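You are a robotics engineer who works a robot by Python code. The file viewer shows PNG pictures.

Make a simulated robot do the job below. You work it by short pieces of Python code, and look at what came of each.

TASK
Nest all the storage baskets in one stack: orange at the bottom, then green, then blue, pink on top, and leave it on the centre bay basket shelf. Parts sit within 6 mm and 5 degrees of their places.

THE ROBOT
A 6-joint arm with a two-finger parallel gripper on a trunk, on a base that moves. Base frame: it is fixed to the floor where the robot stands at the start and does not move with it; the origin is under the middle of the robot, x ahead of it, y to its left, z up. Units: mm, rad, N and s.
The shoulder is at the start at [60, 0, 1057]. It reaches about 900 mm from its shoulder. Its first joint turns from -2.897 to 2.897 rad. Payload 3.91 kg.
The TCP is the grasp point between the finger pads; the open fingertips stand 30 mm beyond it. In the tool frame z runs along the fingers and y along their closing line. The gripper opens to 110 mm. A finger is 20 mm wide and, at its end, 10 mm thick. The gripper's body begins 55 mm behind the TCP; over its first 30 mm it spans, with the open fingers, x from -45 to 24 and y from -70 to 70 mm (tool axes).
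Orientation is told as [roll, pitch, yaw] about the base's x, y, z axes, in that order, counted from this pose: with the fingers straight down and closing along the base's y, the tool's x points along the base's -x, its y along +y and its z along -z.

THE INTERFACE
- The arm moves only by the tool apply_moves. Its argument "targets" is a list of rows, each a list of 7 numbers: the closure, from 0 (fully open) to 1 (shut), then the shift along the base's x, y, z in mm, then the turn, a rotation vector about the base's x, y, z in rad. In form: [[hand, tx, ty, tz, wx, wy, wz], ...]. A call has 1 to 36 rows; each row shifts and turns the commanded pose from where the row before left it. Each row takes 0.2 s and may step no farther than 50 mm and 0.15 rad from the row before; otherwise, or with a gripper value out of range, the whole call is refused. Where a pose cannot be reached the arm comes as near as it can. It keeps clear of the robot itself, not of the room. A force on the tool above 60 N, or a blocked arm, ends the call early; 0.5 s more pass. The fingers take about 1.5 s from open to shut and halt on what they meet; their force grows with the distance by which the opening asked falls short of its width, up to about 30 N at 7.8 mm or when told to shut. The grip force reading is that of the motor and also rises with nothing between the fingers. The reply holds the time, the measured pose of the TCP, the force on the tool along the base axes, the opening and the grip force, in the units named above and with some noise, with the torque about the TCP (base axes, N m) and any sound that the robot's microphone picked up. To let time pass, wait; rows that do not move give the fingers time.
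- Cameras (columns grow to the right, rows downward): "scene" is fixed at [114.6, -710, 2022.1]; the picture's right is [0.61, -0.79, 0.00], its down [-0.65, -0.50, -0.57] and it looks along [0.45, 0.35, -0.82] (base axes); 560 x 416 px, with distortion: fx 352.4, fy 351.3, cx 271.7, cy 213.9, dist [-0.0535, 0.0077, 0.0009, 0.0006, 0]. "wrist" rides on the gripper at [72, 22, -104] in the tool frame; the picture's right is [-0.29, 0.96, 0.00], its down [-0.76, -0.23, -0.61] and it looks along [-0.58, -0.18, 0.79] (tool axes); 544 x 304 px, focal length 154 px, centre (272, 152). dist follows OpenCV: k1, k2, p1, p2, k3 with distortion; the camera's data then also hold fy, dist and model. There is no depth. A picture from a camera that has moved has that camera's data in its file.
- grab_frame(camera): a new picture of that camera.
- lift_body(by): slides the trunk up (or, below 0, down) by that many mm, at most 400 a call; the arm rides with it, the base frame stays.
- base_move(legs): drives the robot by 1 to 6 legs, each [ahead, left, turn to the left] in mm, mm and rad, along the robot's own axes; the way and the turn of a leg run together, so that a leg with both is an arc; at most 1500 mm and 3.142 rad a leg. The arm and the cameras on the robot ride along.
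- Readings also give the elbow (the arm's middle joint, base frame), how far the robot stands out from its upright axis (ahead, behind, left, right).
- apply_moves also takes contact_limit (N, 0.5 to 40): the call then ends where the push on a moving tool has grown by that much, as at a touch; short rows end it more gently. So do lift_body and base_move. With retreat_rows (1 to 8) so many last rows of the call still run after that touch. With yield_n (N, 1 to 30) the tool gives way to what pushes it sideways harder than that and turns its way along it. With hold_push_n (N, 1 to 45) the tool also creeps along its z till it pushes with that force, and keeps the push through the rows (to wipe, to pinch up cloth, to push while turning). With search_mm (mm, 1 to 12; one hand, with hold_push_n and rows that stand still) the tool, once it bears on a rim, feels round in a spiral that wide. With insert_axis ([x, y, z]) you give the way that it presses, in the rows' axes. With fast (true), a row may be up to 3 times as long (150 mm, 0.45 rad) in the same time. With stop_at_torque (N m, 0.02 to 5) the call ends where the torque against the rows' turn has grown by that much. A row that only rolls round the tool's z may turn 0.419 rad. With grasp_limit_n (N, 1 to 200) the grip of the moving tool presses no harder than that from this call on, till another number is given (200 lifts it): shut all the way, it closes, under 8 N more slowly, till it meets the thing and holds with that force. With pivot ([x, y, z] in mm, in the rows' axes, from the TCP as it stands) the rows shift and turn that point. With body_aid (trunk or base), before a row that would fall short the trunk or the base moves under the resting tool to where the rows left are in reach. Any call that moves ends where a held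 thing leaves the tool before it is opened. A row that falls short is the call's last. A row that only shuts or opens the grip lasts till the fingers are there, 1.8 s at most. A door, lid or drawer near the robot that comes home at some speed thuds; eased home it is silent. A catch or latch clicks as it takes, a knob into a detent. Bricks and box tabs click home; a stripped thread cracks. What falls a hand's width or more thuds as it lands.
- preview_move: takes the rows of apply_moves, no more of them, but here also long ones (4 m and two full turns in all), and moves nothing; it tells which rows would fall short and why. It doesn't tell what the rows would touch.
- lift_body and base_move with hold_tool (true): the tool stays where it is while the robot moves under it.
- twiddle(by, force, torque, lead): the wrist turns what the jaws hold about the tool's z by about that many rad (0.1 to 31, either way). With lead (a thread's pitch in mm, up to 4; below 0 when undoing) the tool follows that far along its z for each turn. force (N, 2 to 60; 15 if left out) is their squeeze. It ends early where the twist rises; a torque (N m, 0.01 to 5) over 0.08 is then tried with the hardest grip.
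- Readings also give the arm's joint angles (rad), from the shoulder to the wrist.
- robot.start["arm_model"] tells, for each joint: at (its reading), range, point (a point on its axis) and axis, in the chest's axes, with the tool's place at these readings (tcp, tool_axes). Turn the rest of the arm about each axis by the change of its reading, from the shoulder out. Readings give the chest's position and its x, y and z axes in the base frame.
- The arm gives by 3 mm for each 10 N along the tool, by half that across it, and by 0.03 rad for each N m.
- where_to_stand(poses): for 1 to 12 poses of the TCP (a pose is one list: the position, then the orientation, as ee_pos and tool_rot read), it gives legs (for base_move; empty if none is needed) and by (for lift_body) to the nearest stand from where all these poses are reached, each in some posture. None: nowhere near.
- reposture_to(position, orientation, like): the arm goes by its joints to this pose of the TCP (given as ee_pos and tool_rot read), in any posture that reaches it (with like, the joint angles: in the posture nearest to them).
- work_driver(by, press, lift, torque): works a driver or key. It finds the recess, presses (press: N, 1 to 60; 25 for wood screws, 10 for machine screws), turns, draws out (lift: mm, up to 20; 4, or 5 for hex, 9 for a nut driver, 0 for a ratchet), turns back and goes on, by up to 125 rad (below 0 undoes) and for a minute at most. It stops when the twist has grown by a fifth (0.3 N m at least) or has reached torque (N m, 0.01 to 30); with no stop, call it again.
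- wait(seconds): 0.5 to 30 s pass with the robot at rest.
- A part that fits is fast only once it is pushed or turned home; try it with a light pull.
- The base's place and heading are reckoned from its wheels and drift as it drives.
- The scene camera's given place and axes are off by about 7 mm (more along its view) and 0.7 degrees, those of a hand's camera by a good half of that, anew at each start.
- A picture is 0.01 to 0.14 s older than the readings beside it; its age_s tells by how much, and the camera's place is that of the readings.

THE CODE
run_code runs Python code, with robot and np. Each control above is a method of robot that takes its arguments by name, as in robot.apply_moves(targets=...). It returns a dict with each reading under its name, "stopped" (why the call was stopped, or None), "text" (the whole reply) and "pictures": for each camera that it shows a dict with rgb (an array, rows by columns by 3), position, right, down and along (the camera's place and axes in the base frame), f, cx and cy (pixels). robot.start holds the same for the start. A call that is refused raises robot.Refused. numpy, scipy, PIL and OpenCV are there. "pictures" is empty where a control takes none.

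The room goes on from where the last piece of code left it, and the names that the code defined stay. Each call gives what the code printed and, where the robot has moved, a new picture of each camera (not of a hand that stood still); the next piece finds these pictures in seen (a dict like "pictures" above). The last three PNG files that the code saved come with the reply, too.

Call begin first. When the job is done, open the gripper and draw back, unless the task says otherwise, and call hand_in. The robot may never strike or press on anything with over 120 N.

Request:
begin()

```text
The code runs in /workdir/runs/start0.
time: 0.0
ee_pos: [142.2, -285.9, 1205.7]
tool_rot: [0.0, 0.001, -0.001]
force: [-0.1, -0.1, 0.3]
torque: [-0.01, 0.03, 0.0]
width: 109.8
gripper_force: 0.0
joint angles: [1.292, -0.024, 0.0, 1.532, 0.0, 1.634, -1.292]
elbow: [47.9, 38.1, 1418.9]
trunk travel left (down, up): [-497.0, 93.0]
robot x, y, heading: [-0.6, -0.3, 0.0]
stands out: [296.0, 296.0, 296.0, 356.0]
chest position: [0.5, 0.3, 1056.8]
chest axes: [[1.0, 0.0, 0.0002], [0.0, 1.0, -0.0001], [-0.0002, 0.0001, 1.0]]
at 0 s; pictures: scene, wrist
```

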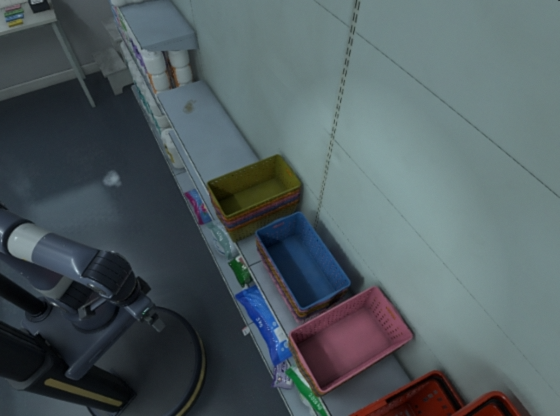

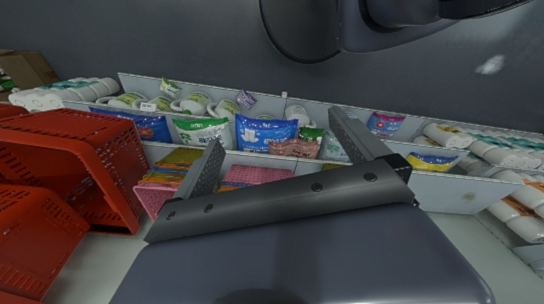

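```python
import cv2, numpy as np
from PIL import Image
print(robot.start.keys())
print(robot.start['text'])
print(robot.start['arm_model'])
for k,p in robot.start['pictures'].items():
    print(k,{a:b for a,b in p.items() if a!='rgb'})
def save(img,name,scale=2,crop=None,gamma=1.0):
    im=img
    if crop is not None:
        x0,y0,x1,y1=crop
        im=im[y0:y1,x0:x1]
    im=cv2.resize(im,None,fx=scale,fy=scale,interpolation=cv2.INTER_CUBIC)
    if gamma!=1.0:
        im=(255*(im/255.0)**gamma).astype(np.uint8)
    Image.fromarray(im).save(name)
P=robot.start['pictures']
save(P['scene']['rgb'],'a.png',2.5,gamma=0.75)
save(P['scene']['rgb'],'b.png',5,crop=(190,140,440,416),gamma=0.75)
save(P['wrist']['rgb'],'c.png',3,gamma=0.75)
```

```text
dict_keys(['stopped', 'text', 'time', 'ee_pos', 'tool_rot', 'force', 'torque', 'width', 'gripper_force', 'joint angles', 'elbow', 'trunk travel left (down, up)', 'robot x, y, heading', 'stands out', 'chest position', 'chest axes', 'pictures', 'arm_model'])
time: 0.0
ee_pos: [142.2, -285.9, 1205.7]
tool_rot: [0.0, 0.001, -0.001]
force: [-0.1, -0.1, 0.3]
torque: [-0.01, 0.03, 0.0]
width: 109.8
gripper_force: 0.0
joint angles: [1.292, -0.024, 0.0, 1.532, 0.0, 1.634, -1.292]
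elbow: [47.9, 38.1, 1418.9]
trunk travel left (down, up): [-497.0, 93.0]
robot x, y, heading: [-0.6, -0.3, 0.0]
stands out: [296.0, 296.0, 296.0, 356.0]
chest position: [0.5, 0.3, 1056.8]
chest axes: [[1.0, 0.0, 0.0002], [0.0, 1.0, -0.0001], [-0.0002, 0.0001, 1.0]]
{'at': [1.29189, -0.02531, 0.0, 1.5331, 0.0, 1.63363, -1.29189], 'range': [[-2.86234, 2.86234], [-1.46608, 2.05949], [0.0, 0.0], [0.03491, 2.6529], [-2.86234, 2.86234], [-2.00713, 2.00713], [-3.00197, 3.00197]], 'point': [[60.2, -0.1, -165.5], [60.2, -0.1, 0.1], [59.4, 2.6, 109.3], [49.5, 37.6, 363.3], [79.5, -67.4, 340.1], [142.3, -286.6, 354.4], [142.3, -286.6, 284.4]], 'axis': [[-0.0002, 0.0001, -1.0], [0.9614, 0.2752, -0.0001], [0.0, 0.0, 0.0], [0.9614, 0.2752, -0.0001], [0.2747, -0.9595, 0.0627], [0.9614, 0.2752, -0.0002], [-0.0002, 0.0001, -1.0]], 'slides': [False, False, False, False, False, False, False], 'tcp': [142.2, -286.6, 149.4], 'tool_axes': [[-1.0, 0.0001, 0.0002], [0.0001, 1.0, 0.0001], [-0.0002, 0.0001, -1.0]]}
scene {'position': array([ 114.6, -710. , 2022.1]), 'right': array([ 0.6077, -0.7941,  0.    ]), 'down': array([-0.6534, -0.5   , -0.5684]), 'along': array([ 0.4514,  0.3454, -0.8228]), 'f': 352.4, 'cx': 271.7, 'cy': 213.9, 'fy': 351.3, 'dist': array([-0.0535,  0.0077,  0.0009,  0.0006,  0.    ]), 'model': 'radial', 'age_s': 0.05}
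wrist {'position': array([  68.2, -263.7, 1310.9]), 'right': array([2.896e-01, 9.572e-01, 6.000e-04]), 'down': array([ 0.7608, -0.2306,  0.6067]), 'along': array([ 0.5808, -0.1753, -0.7949]), 'f': 154.5, 'cx': 272.0, 'cy': 152.0, 'age_s': 0.046}
at 0 s; pictures: a.png, b.png, c.png
```

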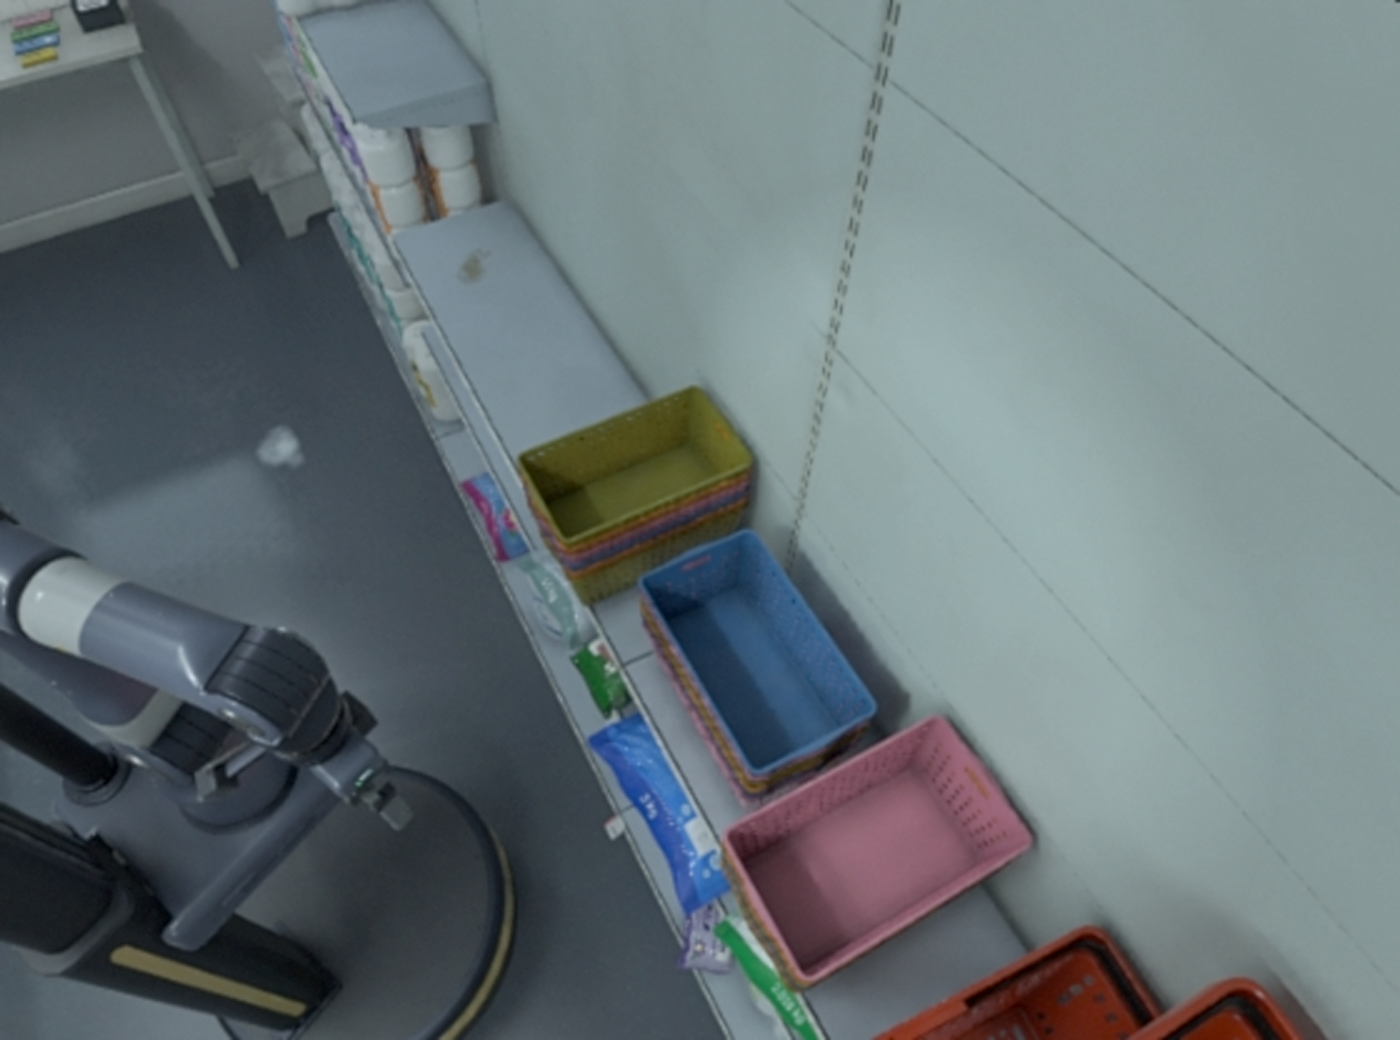

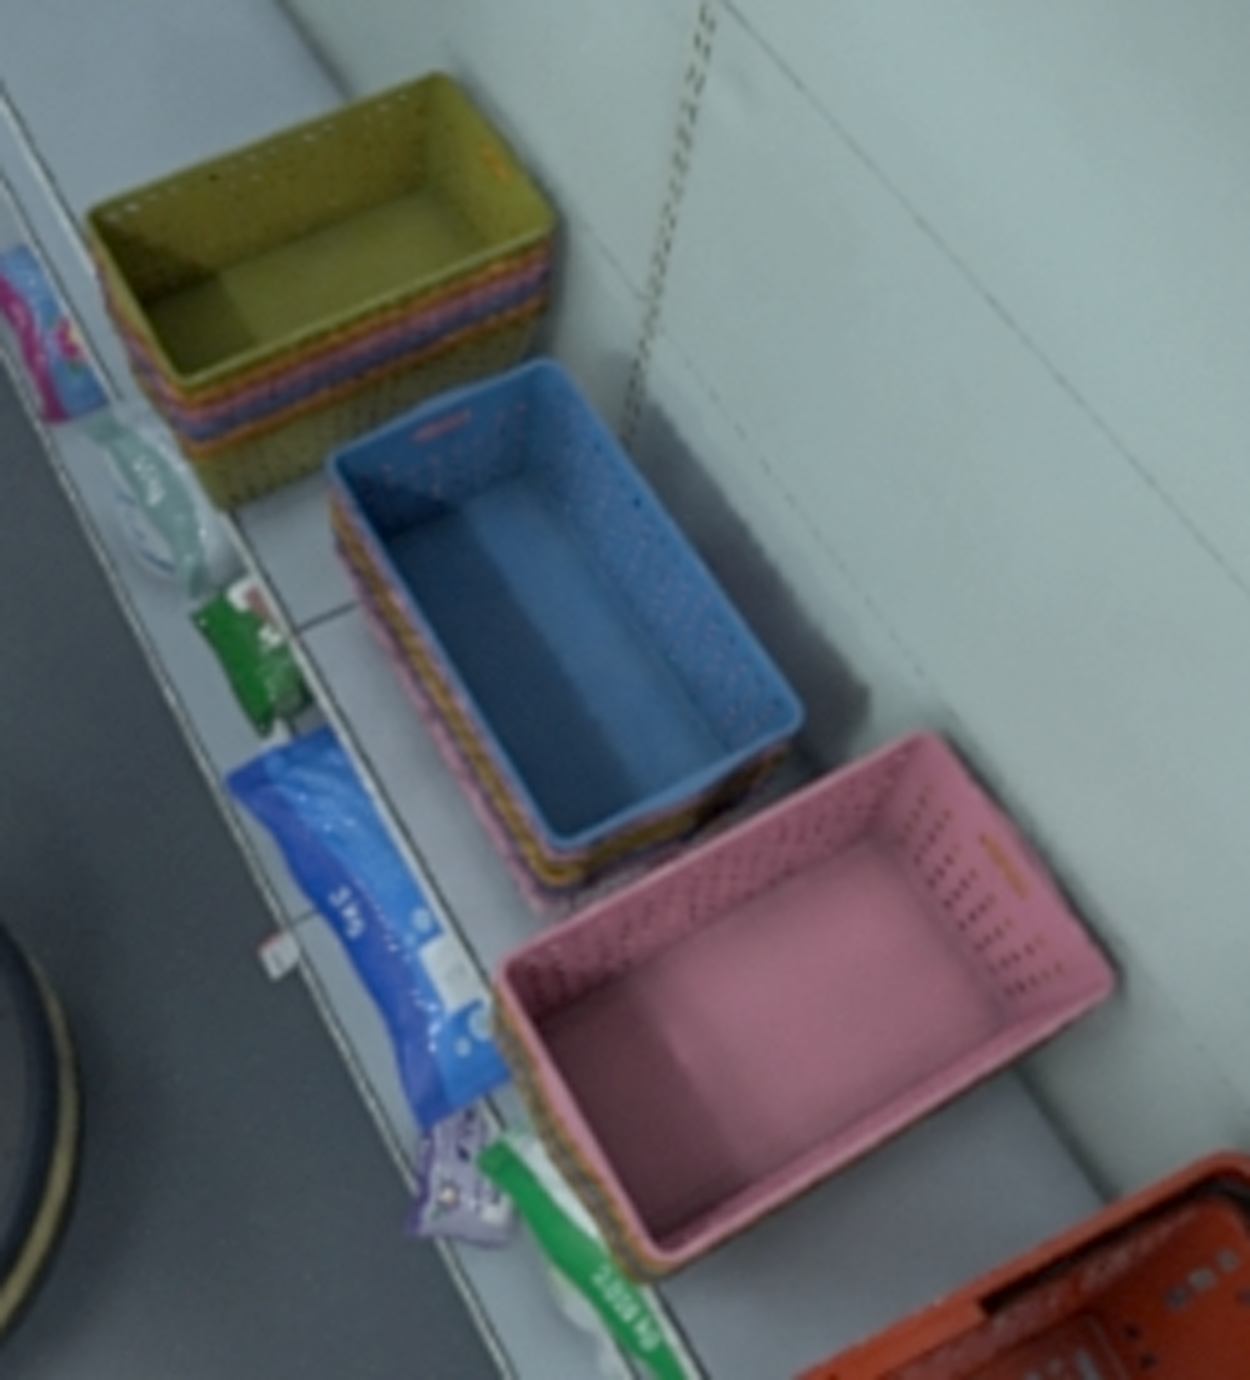

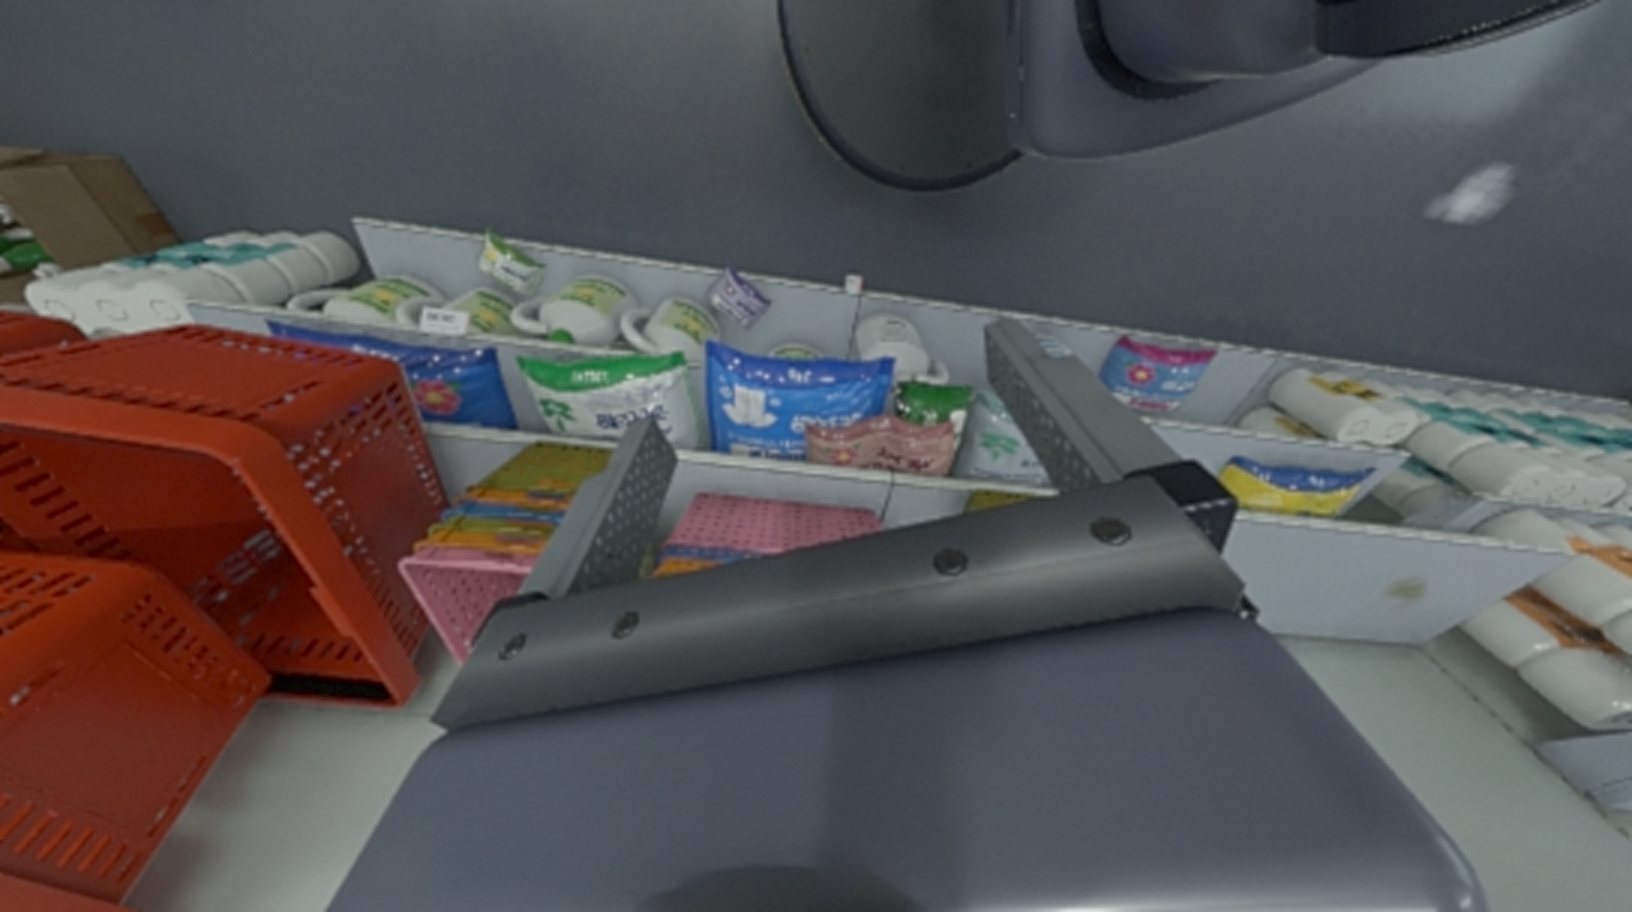

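```python
import time
from scipy.spatial.transform import Rotation as Rot
def ray(p,u,v):
    f=p['f']; fy=p.get('fy',f)
    if 'dist' in p:
        K=np.array([[f,0,p['cx']],[0,fy,p['cy']],[0,0,1]])
        xy=cv2.undistortPoints(np.array([[[u,v]]],float),K,np.array(p['dist'],float))[0,0]
    else:
        xy=np.array([(u-p['cx'])/f,(v-p['cy'])/fy])
    d=xy[0]*np.array(p['right'])+xy[1]*np.array(p['down'])+np.array(p['along'])
    return np.array(p['position'],float),d/np.linalg.norm(d)
def proj(p,X):
    X=np.atleast_2d(np.array(X,float))-np.array(p['position'])
    c=np.stack([X@p['right'],X@p['down'],X@p['along']],1)
    x=c[:,0]/c[:,2]; y=c[:,1]/c[:,2]
    if 'dist' in p:
        k1,k2,p1,p2,k3=p['dist']; r2=x*x+y*y
        s=1+k1*r2+k2*r2**2+k3*r2**3
        x,y=x*s+2*p1*x*y+p2*(r2+2*x*x), y*s+p1*(r2+2*y*y)+2*p2*x*y
    return np.stack([p['cx']+p['f']*x,p['cy']+p.get('fy',p['f'])*y],1)
def onz(p,u,v,z):
    o,d=ray(p,u,v); return o+d*(z-o[2])/d[2]
def onx(p,u,v,x):
    o,d=ray(p,u,v); return o+d*(x-o[0])/d[0]
def tri(obs):
    A=np.zeros((3,3)); b=np.zeros(3); rs=[]
    for p,u,v in obs:
        o,d=ray(p,u,v); M=np.eye(3)-np.outer(d,d); A+=M; b+=M@o; rs.append((o,M))
    X=np.linalg.solve(A,b)
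    return X,[round(float(np.linalg.norm(M@(X-o))),1) for o,M in rs]
S0=P['scene'];W0=P['wrist']
np.set_printoptions(precision=1,suppress=True,linewidth=200)
# seam at shelf front
print('seam',tri([(S0,190+300/5,140+632/5),(W0,893/3,474/3)]))
print('shelf left front corner',tri([(S0,395/2.5,237/2.5),(W0,1565/3,551/3)]))
print('stain',tri([(S0,474/2.5,266/2.5),(W0,1405/3,590/3)]))
print('pink corner front right',tri([(S0,190+660/5,140+1265/5),(W0,402/3,565/3)]))
print('price tag',tri([(S0,615/2.5,828/2.5),(W0,853/3,284/3)]))
print('shelf left back corner',tri([(S0,510/2.5,202/2.5),(W0,1420/3,643/3)]))
```

```text
seam (array([ 546.9, -274.7,  761. ]), [10.0, 10.0])
shelf left front corner (array([1085.1,  861.2,  746.9]), [5.6, 5.6])
stain (array([1105. ,  610.7,  765.2]), [9.4, 9.4])
pink corner front right (array([ 290.7, -736. , 1026.5]), [3.9, 3.9])
price tag (array([ 455.2, -273.7,  119.9]), [12.3, 12.3])
shelf left back corner (array([1323.3,  714.1,  768.1]), [6.2, 6.2])
at 0 s; pictures: none, as the robot has not moved
```

```python
R0=np.diag([-1.,1.,-1.])
def rpy2R(rpy): return Rot.from_euler('xyz',rpy).as_matrix()@R0
def R2rpy(R): return Rot.from_matrix(R@R0.T).as_euler('xyz')
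ST={'r':robot.start,'grip':0.0}
def cur():
    r=ST['r']; return np.array(r['ee_pos'],float), rpy2R(r['tool_rot'])
def upd(r):
    ST['r']=r
    if r.get('stopped'): print('STOPPED:',r['stopped'])
    return r
def rows_to(p0,Ra,p1,Rb,step=40,astep=0.12,grip=None):
    g=ST['grip'] if grip is None else grip
    d=np.array(p1,float)-p0; w=Rot.from_matrix(Rb@Ra.T).as_rotvec()
    n=max(1,int(np.ceil(max(np.linalg.norm(d)/step,np.linalg.norm(w)/astep))))
    return [[g,*(d/n),*(w/n)] for i in range(n)]
def run_rows(rows,**kw):
    r=None
    for i in range(0,len(rows),36):
        r=upd(robot.apply_moves(targets=[[float(x) for x in row] for row in rows[i:i+36]],**kw))
        if r.get('stopped'): break
    return r
def moveto(p1,Rb=None,step=40,astep=0.12,**kw):
    p0,Ra=cur()
    if Rb is None: Rb=Ra
    return run_rows(rows_to(p0,Ra,p1,Rb,step,astep),**kw)
def preview(p1,Rb):
    p0,Ra=cur()
    rows=rows_to(p0,Ra,p1,Rb,40,0.12)
    if len(rows)>36: rows=rows_to(p0,Ra,p1,Rb,100,0.3)
    return robot.preview_move(targets=[[float(x) for x in row] for row in rows])['text']
def show():
    r=ST['r']; print({k:r[k] for k in ['time','ee_pos','tool_rot','force','torque','width','gripper_force','joint angles','robot x, y, heading','trunk travel left (down, up)'] if k in r})
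th=np.radians(-25.3)
Rv=rpy2R([0,-0.9,th])
print(preview([330,-250,1150],Rv))
print(preview([330,-250,1250],Rv))
```

```text
every row is in reach
would fall short: row 9 (row 9: the arm would meet the robot's body; short by 14.0 mm and 0.07 rad; the last pose is in reach with the trunk moved by 50.0 mm; with body_aid the robot looks for a place from which the rows are in reach)
at 0 s; pictures: scene, wrist
```

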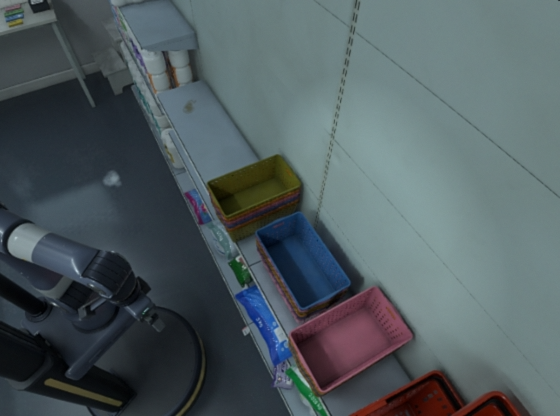

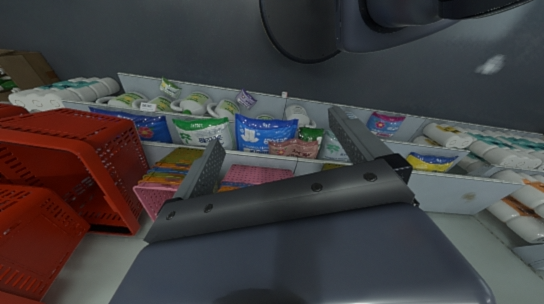

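```python
r=moveto([330,-250,1150],Rv); show()
VIEWS={}
def grab(cam='wrist',name=None):
    p=robot.grab_frame(camera=cam)['pictures'][cam]
    if name: VIEWS[name]=p
    return p
def savew(p,name,scale=3,gamma=0.8,crop=None,flip=True):
    im=p['rgb']
    if crop is not None:
        x0,y0,x1,y1=crop; im=im[y0:y1,x0:x1]
    if flip: im=np.ascontiguousarray(im[::-1,::-1])
    save(im,name,scale,gamma=gamma)
w=grab('wrist','v1'); savew(w,'a.png')
```

```text
{'time': 2.2, 'ee_pos': [330.1, -250.9, 1149.6], 'tool_rot': [-0.005, -0.899, -0.437], 'force': [0.2, 0.9, 0.9], 'torque': [0.02, -0.02, 0.0], 'width': 109.8, 'gripper_force': 0.1, 'joint angles': [0.967, -0.164, 0.0, 2.053, 0.801, 0.576, -1.061], 'robot x, y, heading': [-0.6, -0.3, 0.0], 'trunk travel left (down, up)': [-497.0, 93.0]}
at 2 s; pictures: scene, wrist, a.png
```

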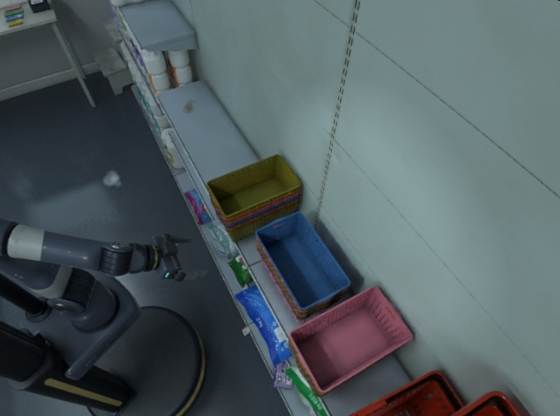

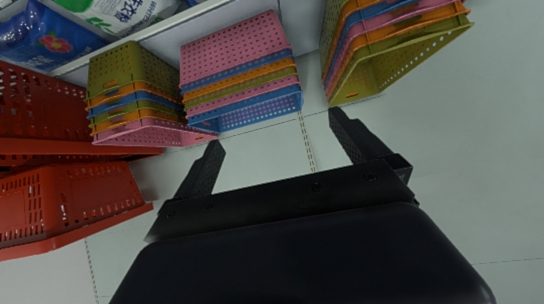

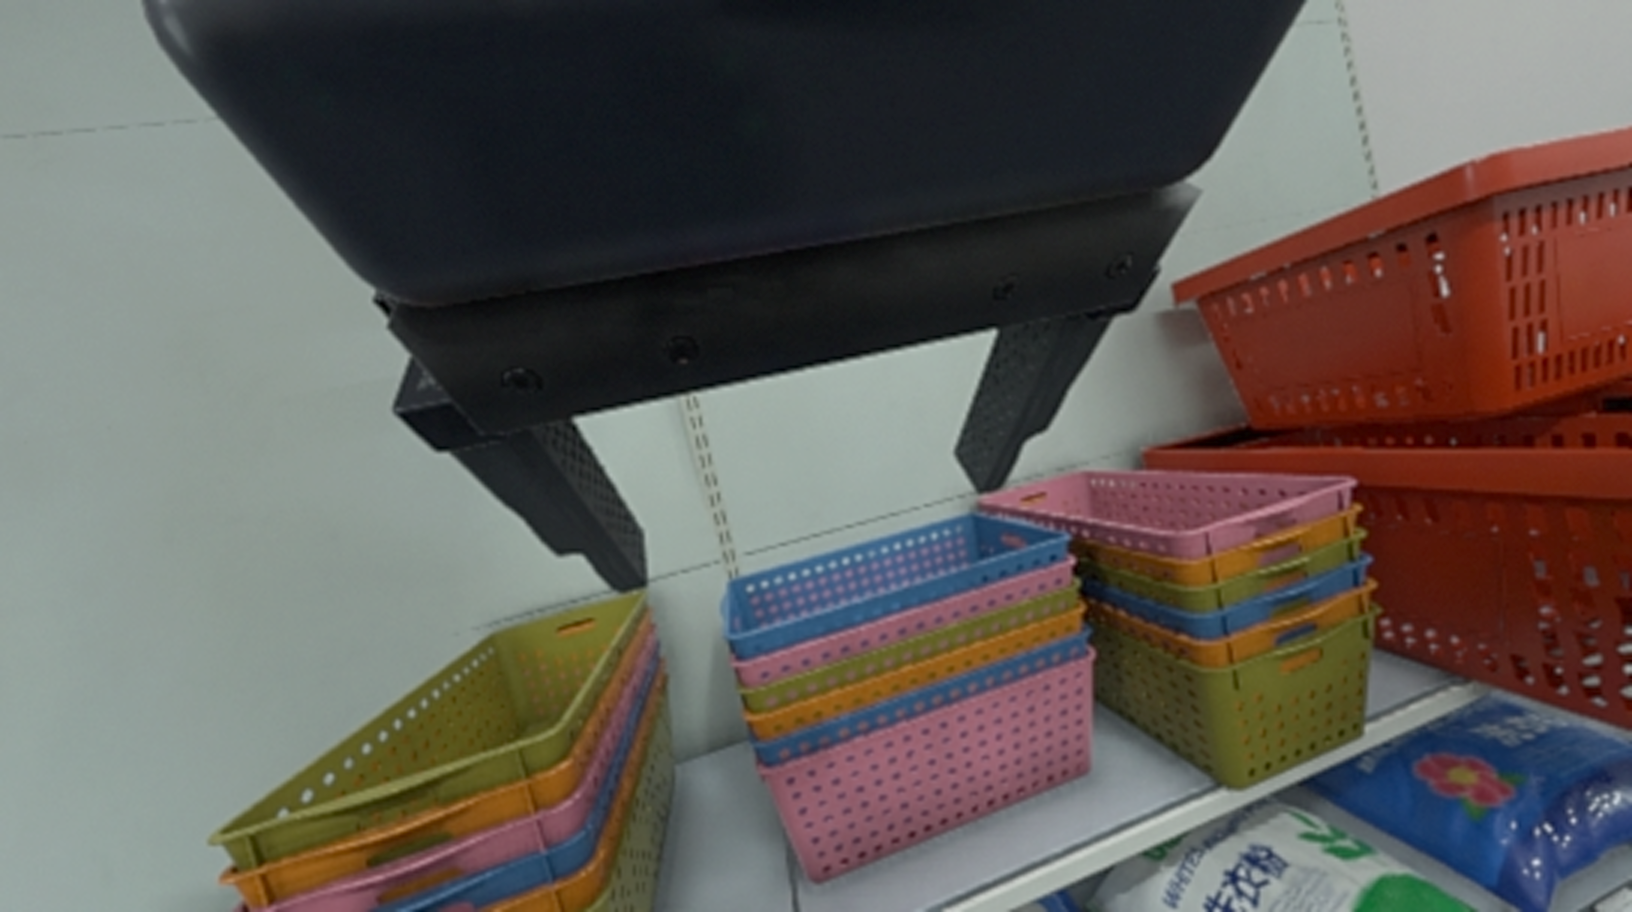

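```python
NV=np.array([np.cos(th),np.sin(th),0]); UV=np.array([-np.sin(th),np.cos(th),0])
def W(n,u,z): return n*NV+u*UV+np.array([0,0,z])
def NU(X): X=np.array(X,float); return np.stack([X@NV,X@UV,X[...,2]],-1)
print(NU([330,-250,1150]))
Rv2=rpy2R([0,-0.55,th])
print(preview(W(450,-100,1000),Rv2))
r=moveto(W(450,-100,1000),Rv2); show()
w=grab('wrist','v2'); savew(w,'a.png')
print(preview(W(450,130,1000),Rv2))
r=moveto(W(450,130,1000),Rv2); show()
w=grab('wrist','v3'); savew(w,'b.png')
```

```text
[ 405.2  -85.  1150. ]
every row is in reach
{'time': 3.5, 'ee_pos': [363.7, -283.5, 1000.0], 'tool_rot': [0.005, -0.554, -0.444], 'force': [0.0, -0.8, -0.5], 'torque': [-0.02, 0.0, 0.04], 'width': 109.8, 'gripper_force': 0.1, 'joint angles': [0.855, 0.293, 0.0, 1.977, 0.565, 0.415, -0.883], 'robot x, y, heading': [-0.6, -0.3, 0.0], 'trunk travel left (down, up)': [-497.0, 93.0]}
every row is in reach
{'time': 5.2, 'ee_pos': [462.5, -73.0, 1000.6], 'tool_rot': [-0.005, -0.552, -0.44], 'force': [0.3, -0.3, -0.5], 'torque': [0.02, 0.0, 0.0], 'width': 109.8, 'gripper_force': 0.2, 'joint angles': [0.087, 0.274, 0.0, 2.0, -0.506, 0.393, 0.778], 'robot x, y, heading': [-0.6, -0.3, 0.0], 'trunk travel left (down, up)': [-497.0, 93.0]}
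at 5 s; pictures: scene, wrist, a.png, b.png
```

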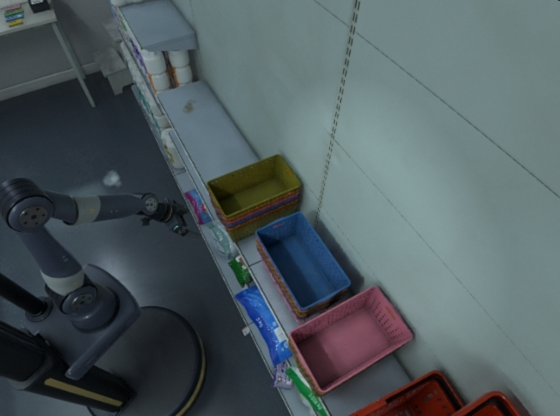

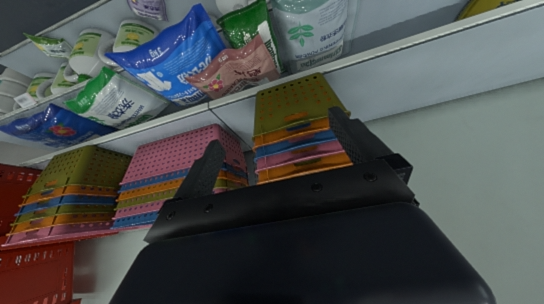

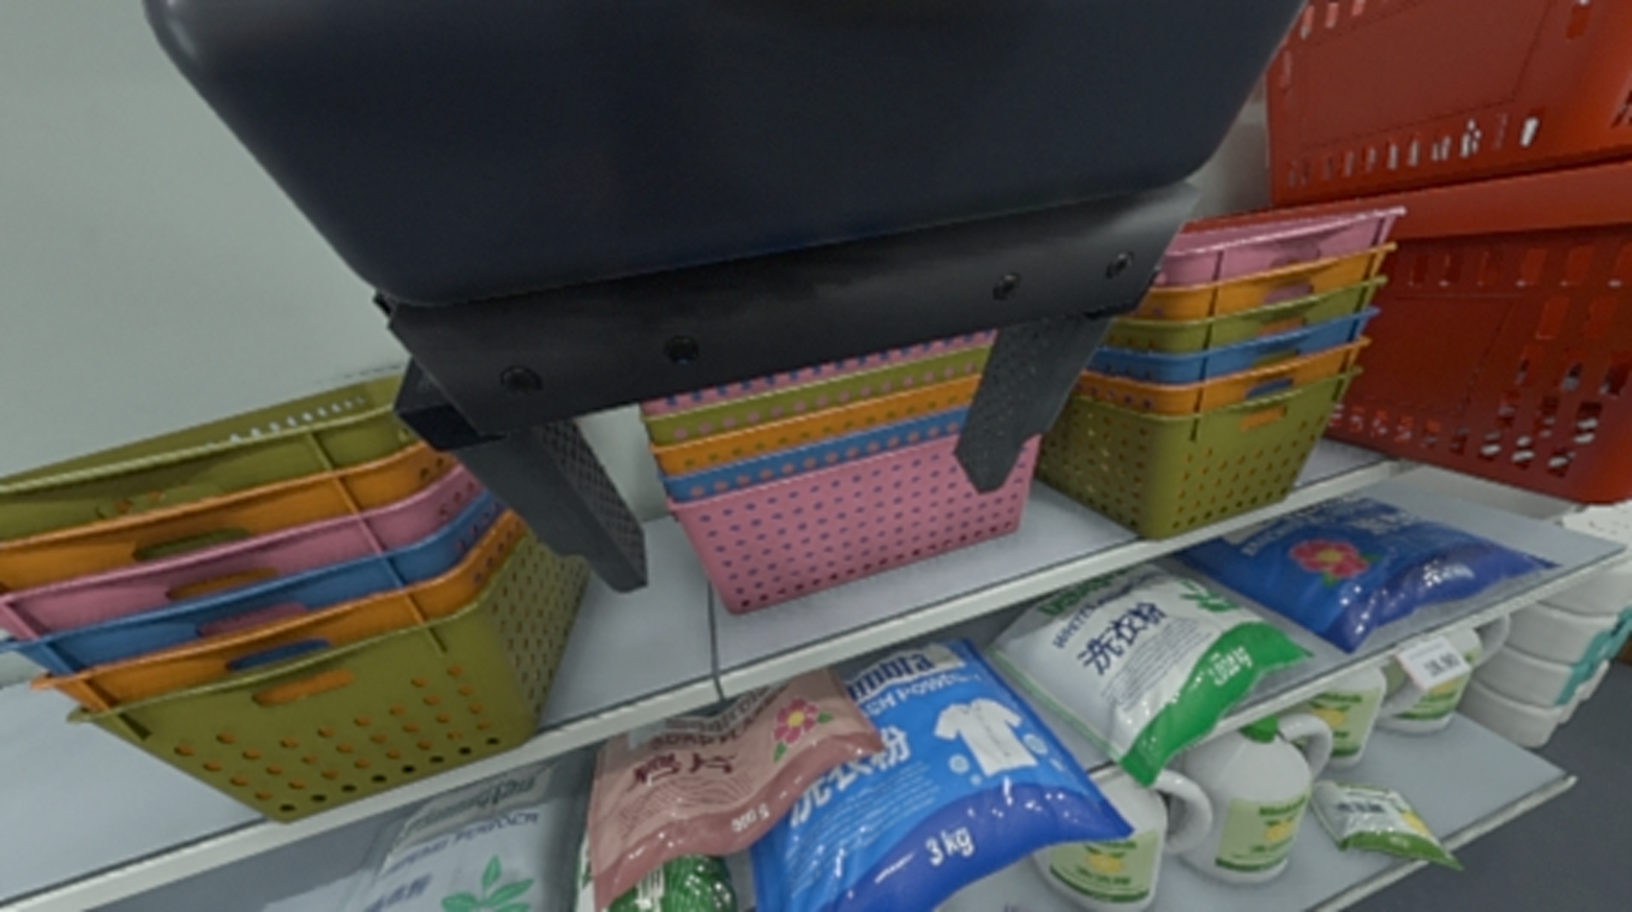

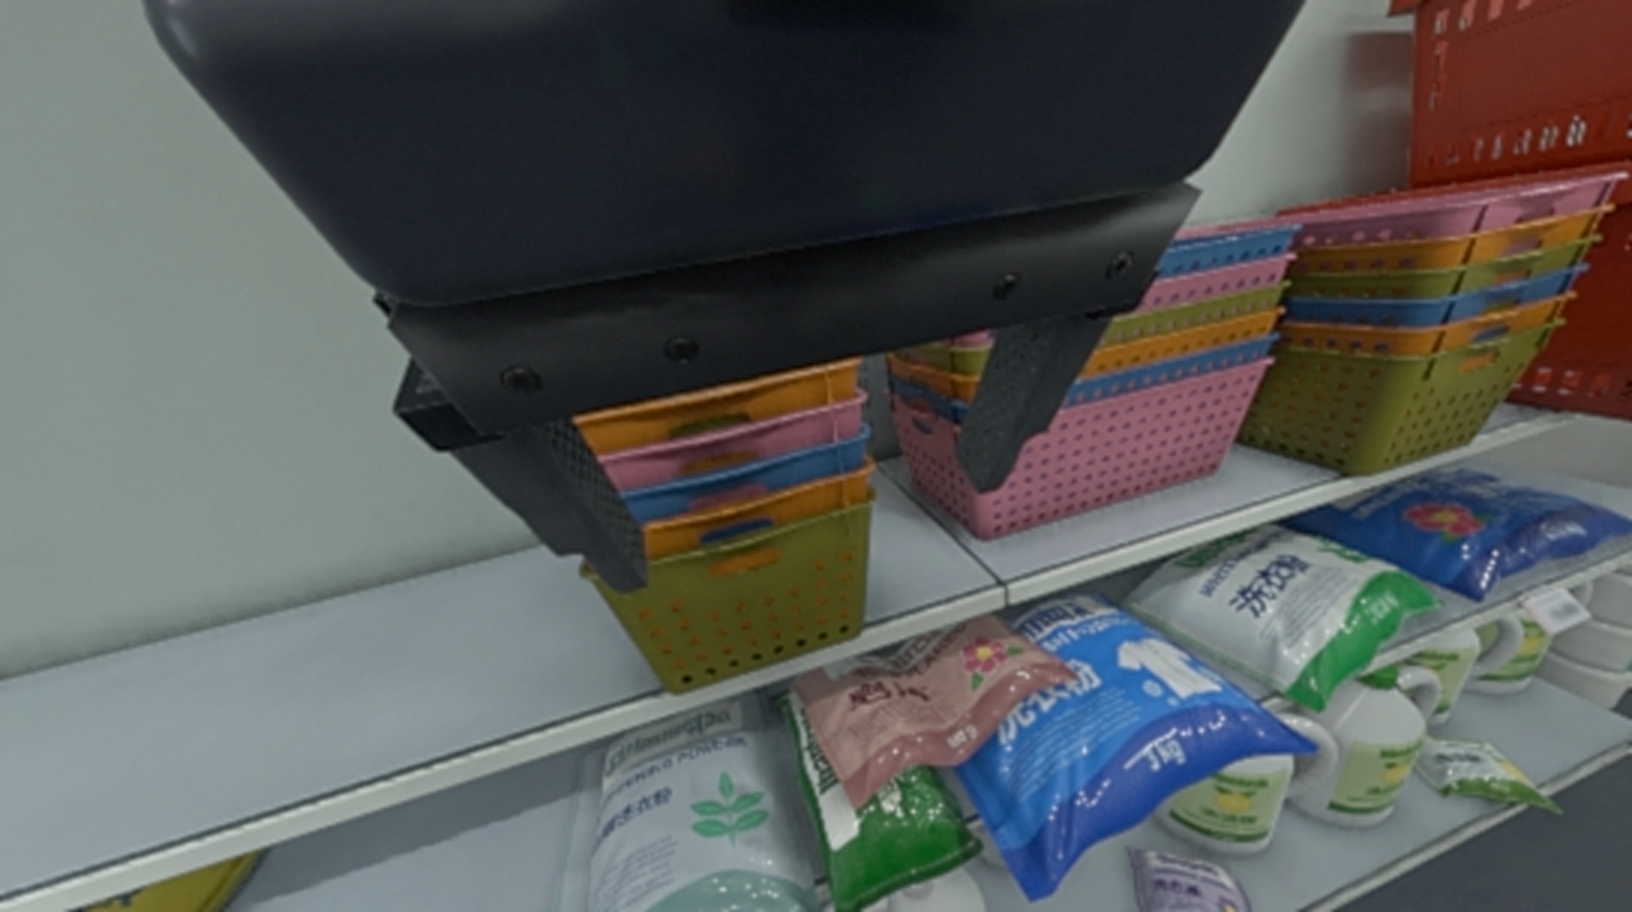

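```python
def fw(x,y,s=3): return 544-(x+0.5)/s, 304-(y+0.5)/s
def fs(x,y): return 190+(x+0.5)/5-0.5,140+(y+0.5)/5-0.5
v1=VIEWS['v1']; v2=VIEWS['v2']; v3=VIEWS['v3']
pts={'A_FL':((210,838),(88,213)),'A_FR':((575,725),(183,392)),'A_BL':((495,632),(442,70)),'A_BR':((645,590),(558,222)),
'B_FL':((728,641),(326,463)),'B_FR':((1070,537),(558,850)),'B_BL':((730,579),(550,357)),'B_BR':((977,513),(805,722)),
'C_FL':((1203,533),(494,970)),'C_FR':((1357,482),(660,1268)),'C_BL':((975,497),(935,727)),'C_BR':((1090,470),(1118,985))}
for k,(a,b) in pts.items():
    X,e=tri([(v1,*fw(*a)),(S0,*fs(*b))]); print(k,NU(X),e)
X,e=tri([(v2,*fw(716,674)),(v3,*fw(1005,584))]); print('seam front',NU(X),e)
X,e=tri([(v1,*fw(815,882)),(v2,*fw(738,612)),(v3,*fw(985,539))]); print('B bottom FL',NU(X),e)
X,e=tri([(v1,*fw(1088,772)),(v2,*fw(1018,530)),(v3,*fw(1218,472))]); print('B bottom FR',NU(X),e)
X,e=tri([(v1,*fw(1238,788)),(v2,*fw(1152,539)),(v3,*fw(1360,475))]); print('C bottom FL',NU(X),e)
X,e=tri([(v2,*fw(280,822)),(v3,*fw(675,693))]); print('A bottom FL',NU(X),e)
X,e=tri([(v2,*fw(533,738)),(v3,*fw(860,635))]); print('A bottom FR',NU(X),e)
X,e=tri([(v1,*fw(1302,659)),(v2,*fw(1263,417)),(v3,*fw(1481,361))]); print('C handle hole',NU(X),e)
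X,e=tri([(v2,*fw(302,687)),(v3,*fw(743,563))]); print('A handle hole',NU(X),e)
X,e=tri([(v2,*fw(278,654)),(v3,*fw(735,532))]); print('A handle hole2',NU(X),e)
X,e=tri([(v2,*fw(222,584)),(v3,*fw(718,464))]); print('A handle hole4',NU(X),e)
```

```text
A_FL [ 577.9  252.3 1024.8] [2.0, 2.0]
A_FR [ 576.7   69.1 1026.1] [4.6, 4.6]
A_BL [ 876.2  254.8 1025.6] [6.5, 6.5]
A_BR [ 878.5   82.2 1025.7] [4.7, 4.7]
B_FL [ 638.3  -24.  1024.4] [3.0, 3.0]
B_FR [ 639.8 -325.1 1026. ] [4.9, 4.9]
B_BL [ 810.9  -23.1 1028.4] [6.1, 6.1]
B_BR [ 809.7 -329.1 1027.2] [8.9, 8.9]
C_FL [ 568.  -372.3 1030.1] [10.1, 10.1]
C_FR [ 574.3 -540.9 1025.7] [5.5, 5.5]
C_BL [ 876.8 -367.9 1031.6] [7.3, 7.3]
C_BR [ 871.2 -543.3 1029.1] [12.1, 12.1]
seam front [596.1 -31.6 801. ] [0.2, 0.2]
B bottom FL [652.4 -50.3 804.1] [3.1, 2.8, 0.3]
B bottom FR [ 648.  -307.9  807.1] [1.9, 2.1, 0.2]
C bottom FL [ 588.8 -393.2  805. ] [1.3, 0.9, 0.8]
A bottom FL [587.  225.2 803.3] [0.6, 0.6]
A bottom FR [595.8  91.  796.1] [0.3, 0.3]
C handle hole [ 571.4 -458.6  900.5] [0.2, 0.3, 0.1]
A handle hole [575.1 160.9 895.8] [0.4, 0.4]
A handle hole2 [575.8 161.2 917.4] [0.3, 0.3]
A handle hole4 [575.2 161.2 960.9] [0.6, 0.6]
at 5 s; pictures: none, as the robot has not moved
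```

```python
X,e=tri([(v2,*fw(1575,780)),(W0,355/3,218/3)]); print('bottom shelf FR',NU(X),e)
X,e=tri([(v2,*fw(1625,548)),(W0,188/3,303/3)]); print('mid shelf FR',NU(X),e)
X,e=tri([(v2,*fw(1130,832)),(v3,*fw(1313,747)),(W0,708/3,343/3)]); print('blue bag corner R',NU(X),e)
X,e=tri([(v3,*fw(1035,897)),(W0,893/3,358/3)]); print('blue bag corner L',NU(X),e)
X,e=tri([(v2,*fw(1150,782)),(v3,*fw(1310,708)),(W0,682/3,353/3)]); print('green bag corner L',NU(X),e)
X,e=tri([(v2,*fw(1460,868)),(v3,*fw(1560,812)),(W0,488/3,232/3)]); print('small pouch',NU(X),e)
X,e=tri([(v2,*fw(1435,662)),(v3,*fw(1555,610)),(W0,443/3,321/3)]); print('price tag mid',NU(X),e)
X,e=tri([(v2,*fw(882,748)),(v3,*fw(1075,675)),(W0,808/3,418/3)]); print('pink bag corner',NU(X),e)
print('bottom tag at z=130',NU(onz(W0,853/3,284/3,130)), NU(onz(W0,853/3,276/3,130)))
for q in [(355,218),(853,290),(1270,350),(1632,402)]:
    print(NU(onz(W0,q[0]/3,q[1]/3,140)))
for q in [(430,422),(893,474),(1240,512),(1565,551)]:
    print('top shelf front',NU(onz(W0,q[0]/3,q[1]/3,802)))
for q in [(1420,643),(1260,635)]:
    print('top shelf back',NU(onz(W0,q[0]/3,q[1]/3,802)))
for q in [(0,880),(660,698),(1005,584),(1350,478)]:
    print('v3 front',NU(onz(v3,*fw(*q),802)))
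for q in [(0,680),(540,546)]:
    print('v3 back',NU(onz(v3,*fw(*q),802)))
for q in [(395,237),(510,202),(622,665),(822,1038),(985,885),(645,398)]:
    print('scene',NU(onz(S0,(q[0]+.5)/2.5-.5,(q[1]+.5)/2.5-.5,802)))
```

```text
bottom shelf FR [  536.4 -1219.6   137.8] [1.0, 1.0]
mid shelf FR [  598.4 -1222.1   528.1] [0.2, 0.2]
blue bag corner R [ 539.7 -349.5  529.2] [1.7, 0.5, 1.4]
blue bag corner L [525.1 -13.4 522.6] [1.1, 1.1]
green bag corner L [ 569.2 -398.8  527.2] [5.1, 3.6, 2.2]
small pouch [ 518.1 -926.9  135.5] [2.6, 3.7, 6.1]
price tag mid [ 575.2 -818.7  509.9] [2.1, 1.2, 2.2]
pink bag corner [ 640.5 -154.6  598.3] [4.2, 6.1, 10.3]
bottom tag at z=130 [517.6 -64.1 130. ] [498.5 -67.9 130. ]
[  536.8 -1218.3   140. ]
[529.1 -62.4 140. ]
[ 520.6 1085.7  140. ]
[ 511.8 2252.4  140. ]
top shelf front [ 577.2 -659.2  802. ]
top shelf front [574.3 -38.6 802. ]
top shelf front [569.8 502.6 802. ]
top shelf front [ 572. 1092.  802.]
top shelf back [ 846.3 1111.5  802. ]
top shelf back [867.4 774.2 802. ]
v3 front [606.9 604.  802. ]
v3 front [589.  235.7 802. ]
v3 front [594.8 -30.8 802. ]
v3 front [ 593.2 -389.3  802. ]
v3 back [865.7 880.  802. ]
v3 back [869.7 389.3 802. ]
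scene [ 599.7 1172.6  802. ]
scene [ 874.9 1173.8  802. ]
scene [603.8 -17.7 802. ]
scene [ 604.5 -588.1  802. ]
scene [ 894.4 -535.3  802. ]
scene [879.8 468.3 802. ]
at 5 s; pictures: none, as the robot has not moved
```

```python
import heapq
goal='OOOOOGGGGGBBBBPPPP'
init=('GOBPOG','PBOGPB','GOBGOP')  # bottom->top
rank={'O':0,'G':1,'B':2,'P':3}
def hcost(piles):
    h=0
    for s in piles:
        m=9
        for c in s:
            h+=1
            if rank[c]>m: h+=1
            m=min(m,rank[c])
    return h
def solve(nbuf,maxh=8,limit=2000000):
    s0=(0,init+('',)*nbuf)
    pq=[(hcost(s0[1]),0,s0)]; best={s0:0}; par={s0:None}; cnt=0
    while pq:
        f,ng,s=heapq.heappop(pq); g=-ng
        if g>best[s]: continue
        k,piles=s
        if k==18:
            path=[]
            while par[s]: s,m=par[s]; path.append(m)
            return path[::-1]
        cnt+=1
        if cnt>limit: return None
        succ=[]
        for i,p in enumerate(piles):
            if p and p[-1]==goal[k]:
                q=list(piles); q[i]=p[:-1]; succ.append(((k+1,tuple(q)),(p[-1],i,'F')))
        if not succ:
            for i,p in enumerate(piles):
                if not p: continue
                for j,t in enumerate(piles):
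                    if i==j or len(t)>=maxh: continue
                    q=list(piles); q[i]=p[:-1]; q[j]=t+p[-1]; succ.append(((k,tuple(q)),(p[-1],i,j)))
        for s2,m in succ:
            if g+1<best.get(s2,99):
                best[s2]=g+1; par[s2]=(s,m); heapq.heappush(pq,(g+1+hcost(s2[1]),-(g+1),s2))
for nb in (2,1,0):
    t=time.time(); p=solve(nb,limit=100000); print(nb,p and len(p),p,time.time()-t)
```

```text
2 27 [('B', 1, 4), ('G', 0, 4), ('O', 0, 'F'), ('P', 0, 3), ('P', 1, 3), ('G', 1, 4), ('O', 1, 'F'), ('B', 0, 1), ('O', 0, 'F'), ('P', 2, 3), ('O', 2, 'F'), ('G', 2, 4), ('B', 2, 3), ('O', 2, 'F'), ('G', 0, 'F'), ('G', 2, 'F'), ('G', 4, 'F'), ('G', 4, 'F'), ('G', 4, 'F'), ('B', 1, 'F'), ('B', 1, 'F'), ('B', 3, 'F'), ('B', 4, 'F'), ('P', 1, 'F'), ('P', 3, 'F'), ('P', 3, 'F'), ('P', 3, 'F')] 0.004159212112426758
1 29 [('P', 2, 3), ('O', 2, 'F'), ('G', 0, 1), ('O', 0, 'F'), ('P', 0, 3), ('B', 0, 3), ('O', 0, 'F'), ('G', 2, 0), ('B', 2, 3), ('O', 2, 'F'), ('G', 1, 2), ('B', 1, 3), ('P', 1, 3), ('G', 1, 3), ('O', 1, 'F'), ('G', 0, 'F'), ('G', 0, 'F'), ('G', 2, 'F'), ('G', 2, 'F'), ('G', 3, 'F'), ('B', 1, 'F'), ('P', 3, 2), ('B', 3, 'F'), ('B', 3, 'F'), ('B', 3, 'F'), ('P', 1, 'F'), ('P', 2, 'F'), ('P', 3, 'F'), ('P', 3, 'F')] 0.01034402847290039
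0 33 [('B', 1, 0), ('P', 1, 2), ('G', 1, 2), ('O', 1, 'F'), ('B', 0, 1), ('G', 0, 1), ('O', 0, 'F'), ('G', 2, 1), ('P', 0, 2), ('B', 0, 1), ('O', 0, 'F'), ('G', 0, 1), ('P', 2, 0), ('P', 2, 0), ('P', 2, 0), ('O', 2, 'F'), ('G', 2, 1), ('B', 2, 0), ('O', 2, 'F'), ('G', 1, 'F'), ('G', 1, 'F'), ('G', 2, 'F'), ('B', 1, 2), ('G', 1, 'F'), ('G', 1, 'F'), ('B', 0, 'F'), ('B', 1, 'F'), ('B', 1, 'F'), ('B', 2, 'F'), ('P', 0, 'F'), ('P', 0, 'F'), ('P', 0, 'F'), ('P', 1, 'F')] 0.012553215026855469
at 5 s; pictures: none, as the robot has not moved
```

```python
Rv3=rpy2R([0,-0.3,th])
print(preview(W(380,130,1150),Rv3))
r=moveto(W(380,130,1150),Rv3); show()
r=upd(robot.lift_body(by=50)); show()
r=upd(robot.base_move(legs=[[0,0,float(th)],[165,70,0]])); print(r['text'])
print(NU(r['ee_pos']), NU([*r['robot x, y, heading'][:2],0]))
```

```text
every row is in reach
{'time': 7.2, 'ee_pos': [398.9, -45.6, 1150.0], 'tool_rot': [0.003, -0.301, -0.439], 'force': [0.8, 0.2, 0.0], 'torque': [0.0, -0.03, -0.03], 'width': 109.8, 'gripper_force': 0.1, 'joint angles': [0.073, -0.04, 0.0, 1.74, -0.113, 1.161, 0.396], 'robot x, y, heading': [-0.6, -0.3, 0.0], 'trunk travel left (down, up)': [-497.0, 93.0]}
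{'time': 8.4, 'ee_pos': [398.2, -45.2, 1199.9], 'tool_rot': [0.001, -0.3, -0.441], 'force': [-0.7, 0.1, 0.0], 'torque': [-0.02, 0.0, -0.01], 'width': 109.8, 'gripper_force': 0.1, 'joint angles': [0.072, -0.038, 0.0, 1.742, -0.115, 1.159, 0.4], 'robot x, y, heading': [-0.6, -0.3, 0.0], 'trunk travel left (down, up)': [-547.0, 43.0]}
time: 11.5
ee_pos: [524.4, -216.3, 1198.6]
tool_rot: [0.002, -0.301, -0.877]
force: [0.2, -0.1, 0.5]
torque: [0.01, 0.0, 0.02]
width: 109.8
gripper_force: 0.1
joint angles: [0.073, -0.038, 0.0, 1.74, -0.113, 1.161, 0.398]
elbow: [197.8, -10.0, 1467.8]
trunk travel left (down, up): [-547.0, 43.0]
robot x, y, heading: [184.1, -8.6, -0.441]
stands out: [443.0, 296.0, 296.0, 296.0]
chest position: [183.3, -4.7, 1106.5]
chest axes: [[0.9059, -0.4236, -0.0002], [0.4236, 0.9059, -0.0004], [0.0004, 0.0003, 1.0]]
[ 566.5   28.6 1198.6] [170.1  70.9   0. ]
at 12 s; pictures: scene, wrist
```

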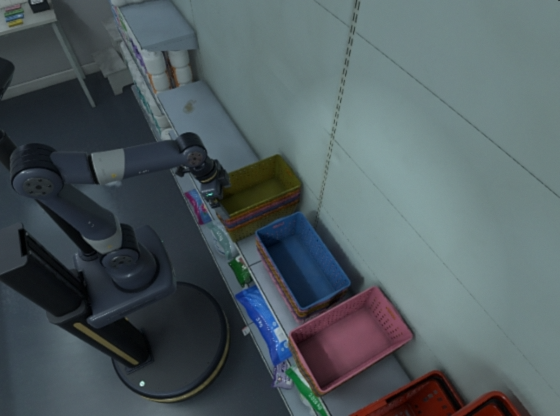

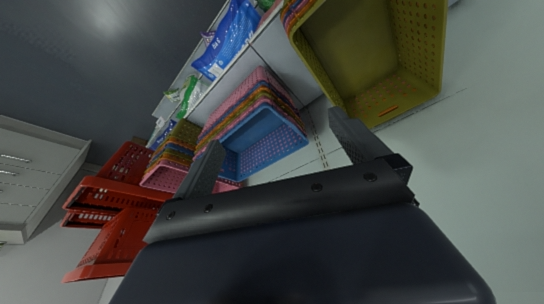

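```python
def RS(yaw=0,pitch=0,roll=0):
    # orientation relative to shelf frame: yaw about z, then pitch about tool-side axis, roll
    return (Rot.from_euler('z',th+yaw)*Rot.from_euler('y',pitch)*Rot.from_euler('x',roll)).as_matrix()@R0
def view(name,pos,R):
    t=preview(W(*pos),R)
    if 'every row' not in t:
        print(name,t); return None
    r=moveto(W(*pos),R)
    r=upd(robot.wait(seconds=0.5))
    p=grab('wrist',name); p['ee']=cur(); 
    print(name,NU(cur()[0]),r['joint angles'])
    return p
view('c1',(620,120,1200),RS(0,0))
view('c2',(680,160,1200),RS(0,0.3))
view('c3',(680,-170,1180),RS(0,0.2))
savew(VIEWS['c1'],'a.png');savew(VIEWS['c2'],'b.png');savew(VIEWS['c3'],'c.png')
```

```text
c1 [ 620.7  119.5 1201.6] [-0.113, 0.258, 0.0, 1.4, 0.0, 1.485, 0.117]
c2 [ 679.5  160.7 1200.5] [-0.162, 0.607, 0.0, 0.953, 0.054, 1.874, 0.176]
c3 [ 679.6 -171.6 1180.5] [0.464, 0.705, 0.0, 0.845, -0.089, 1.772, -0.466]
at 19 s; pictures: scene, wrist, a.png, b.png, c.png
```

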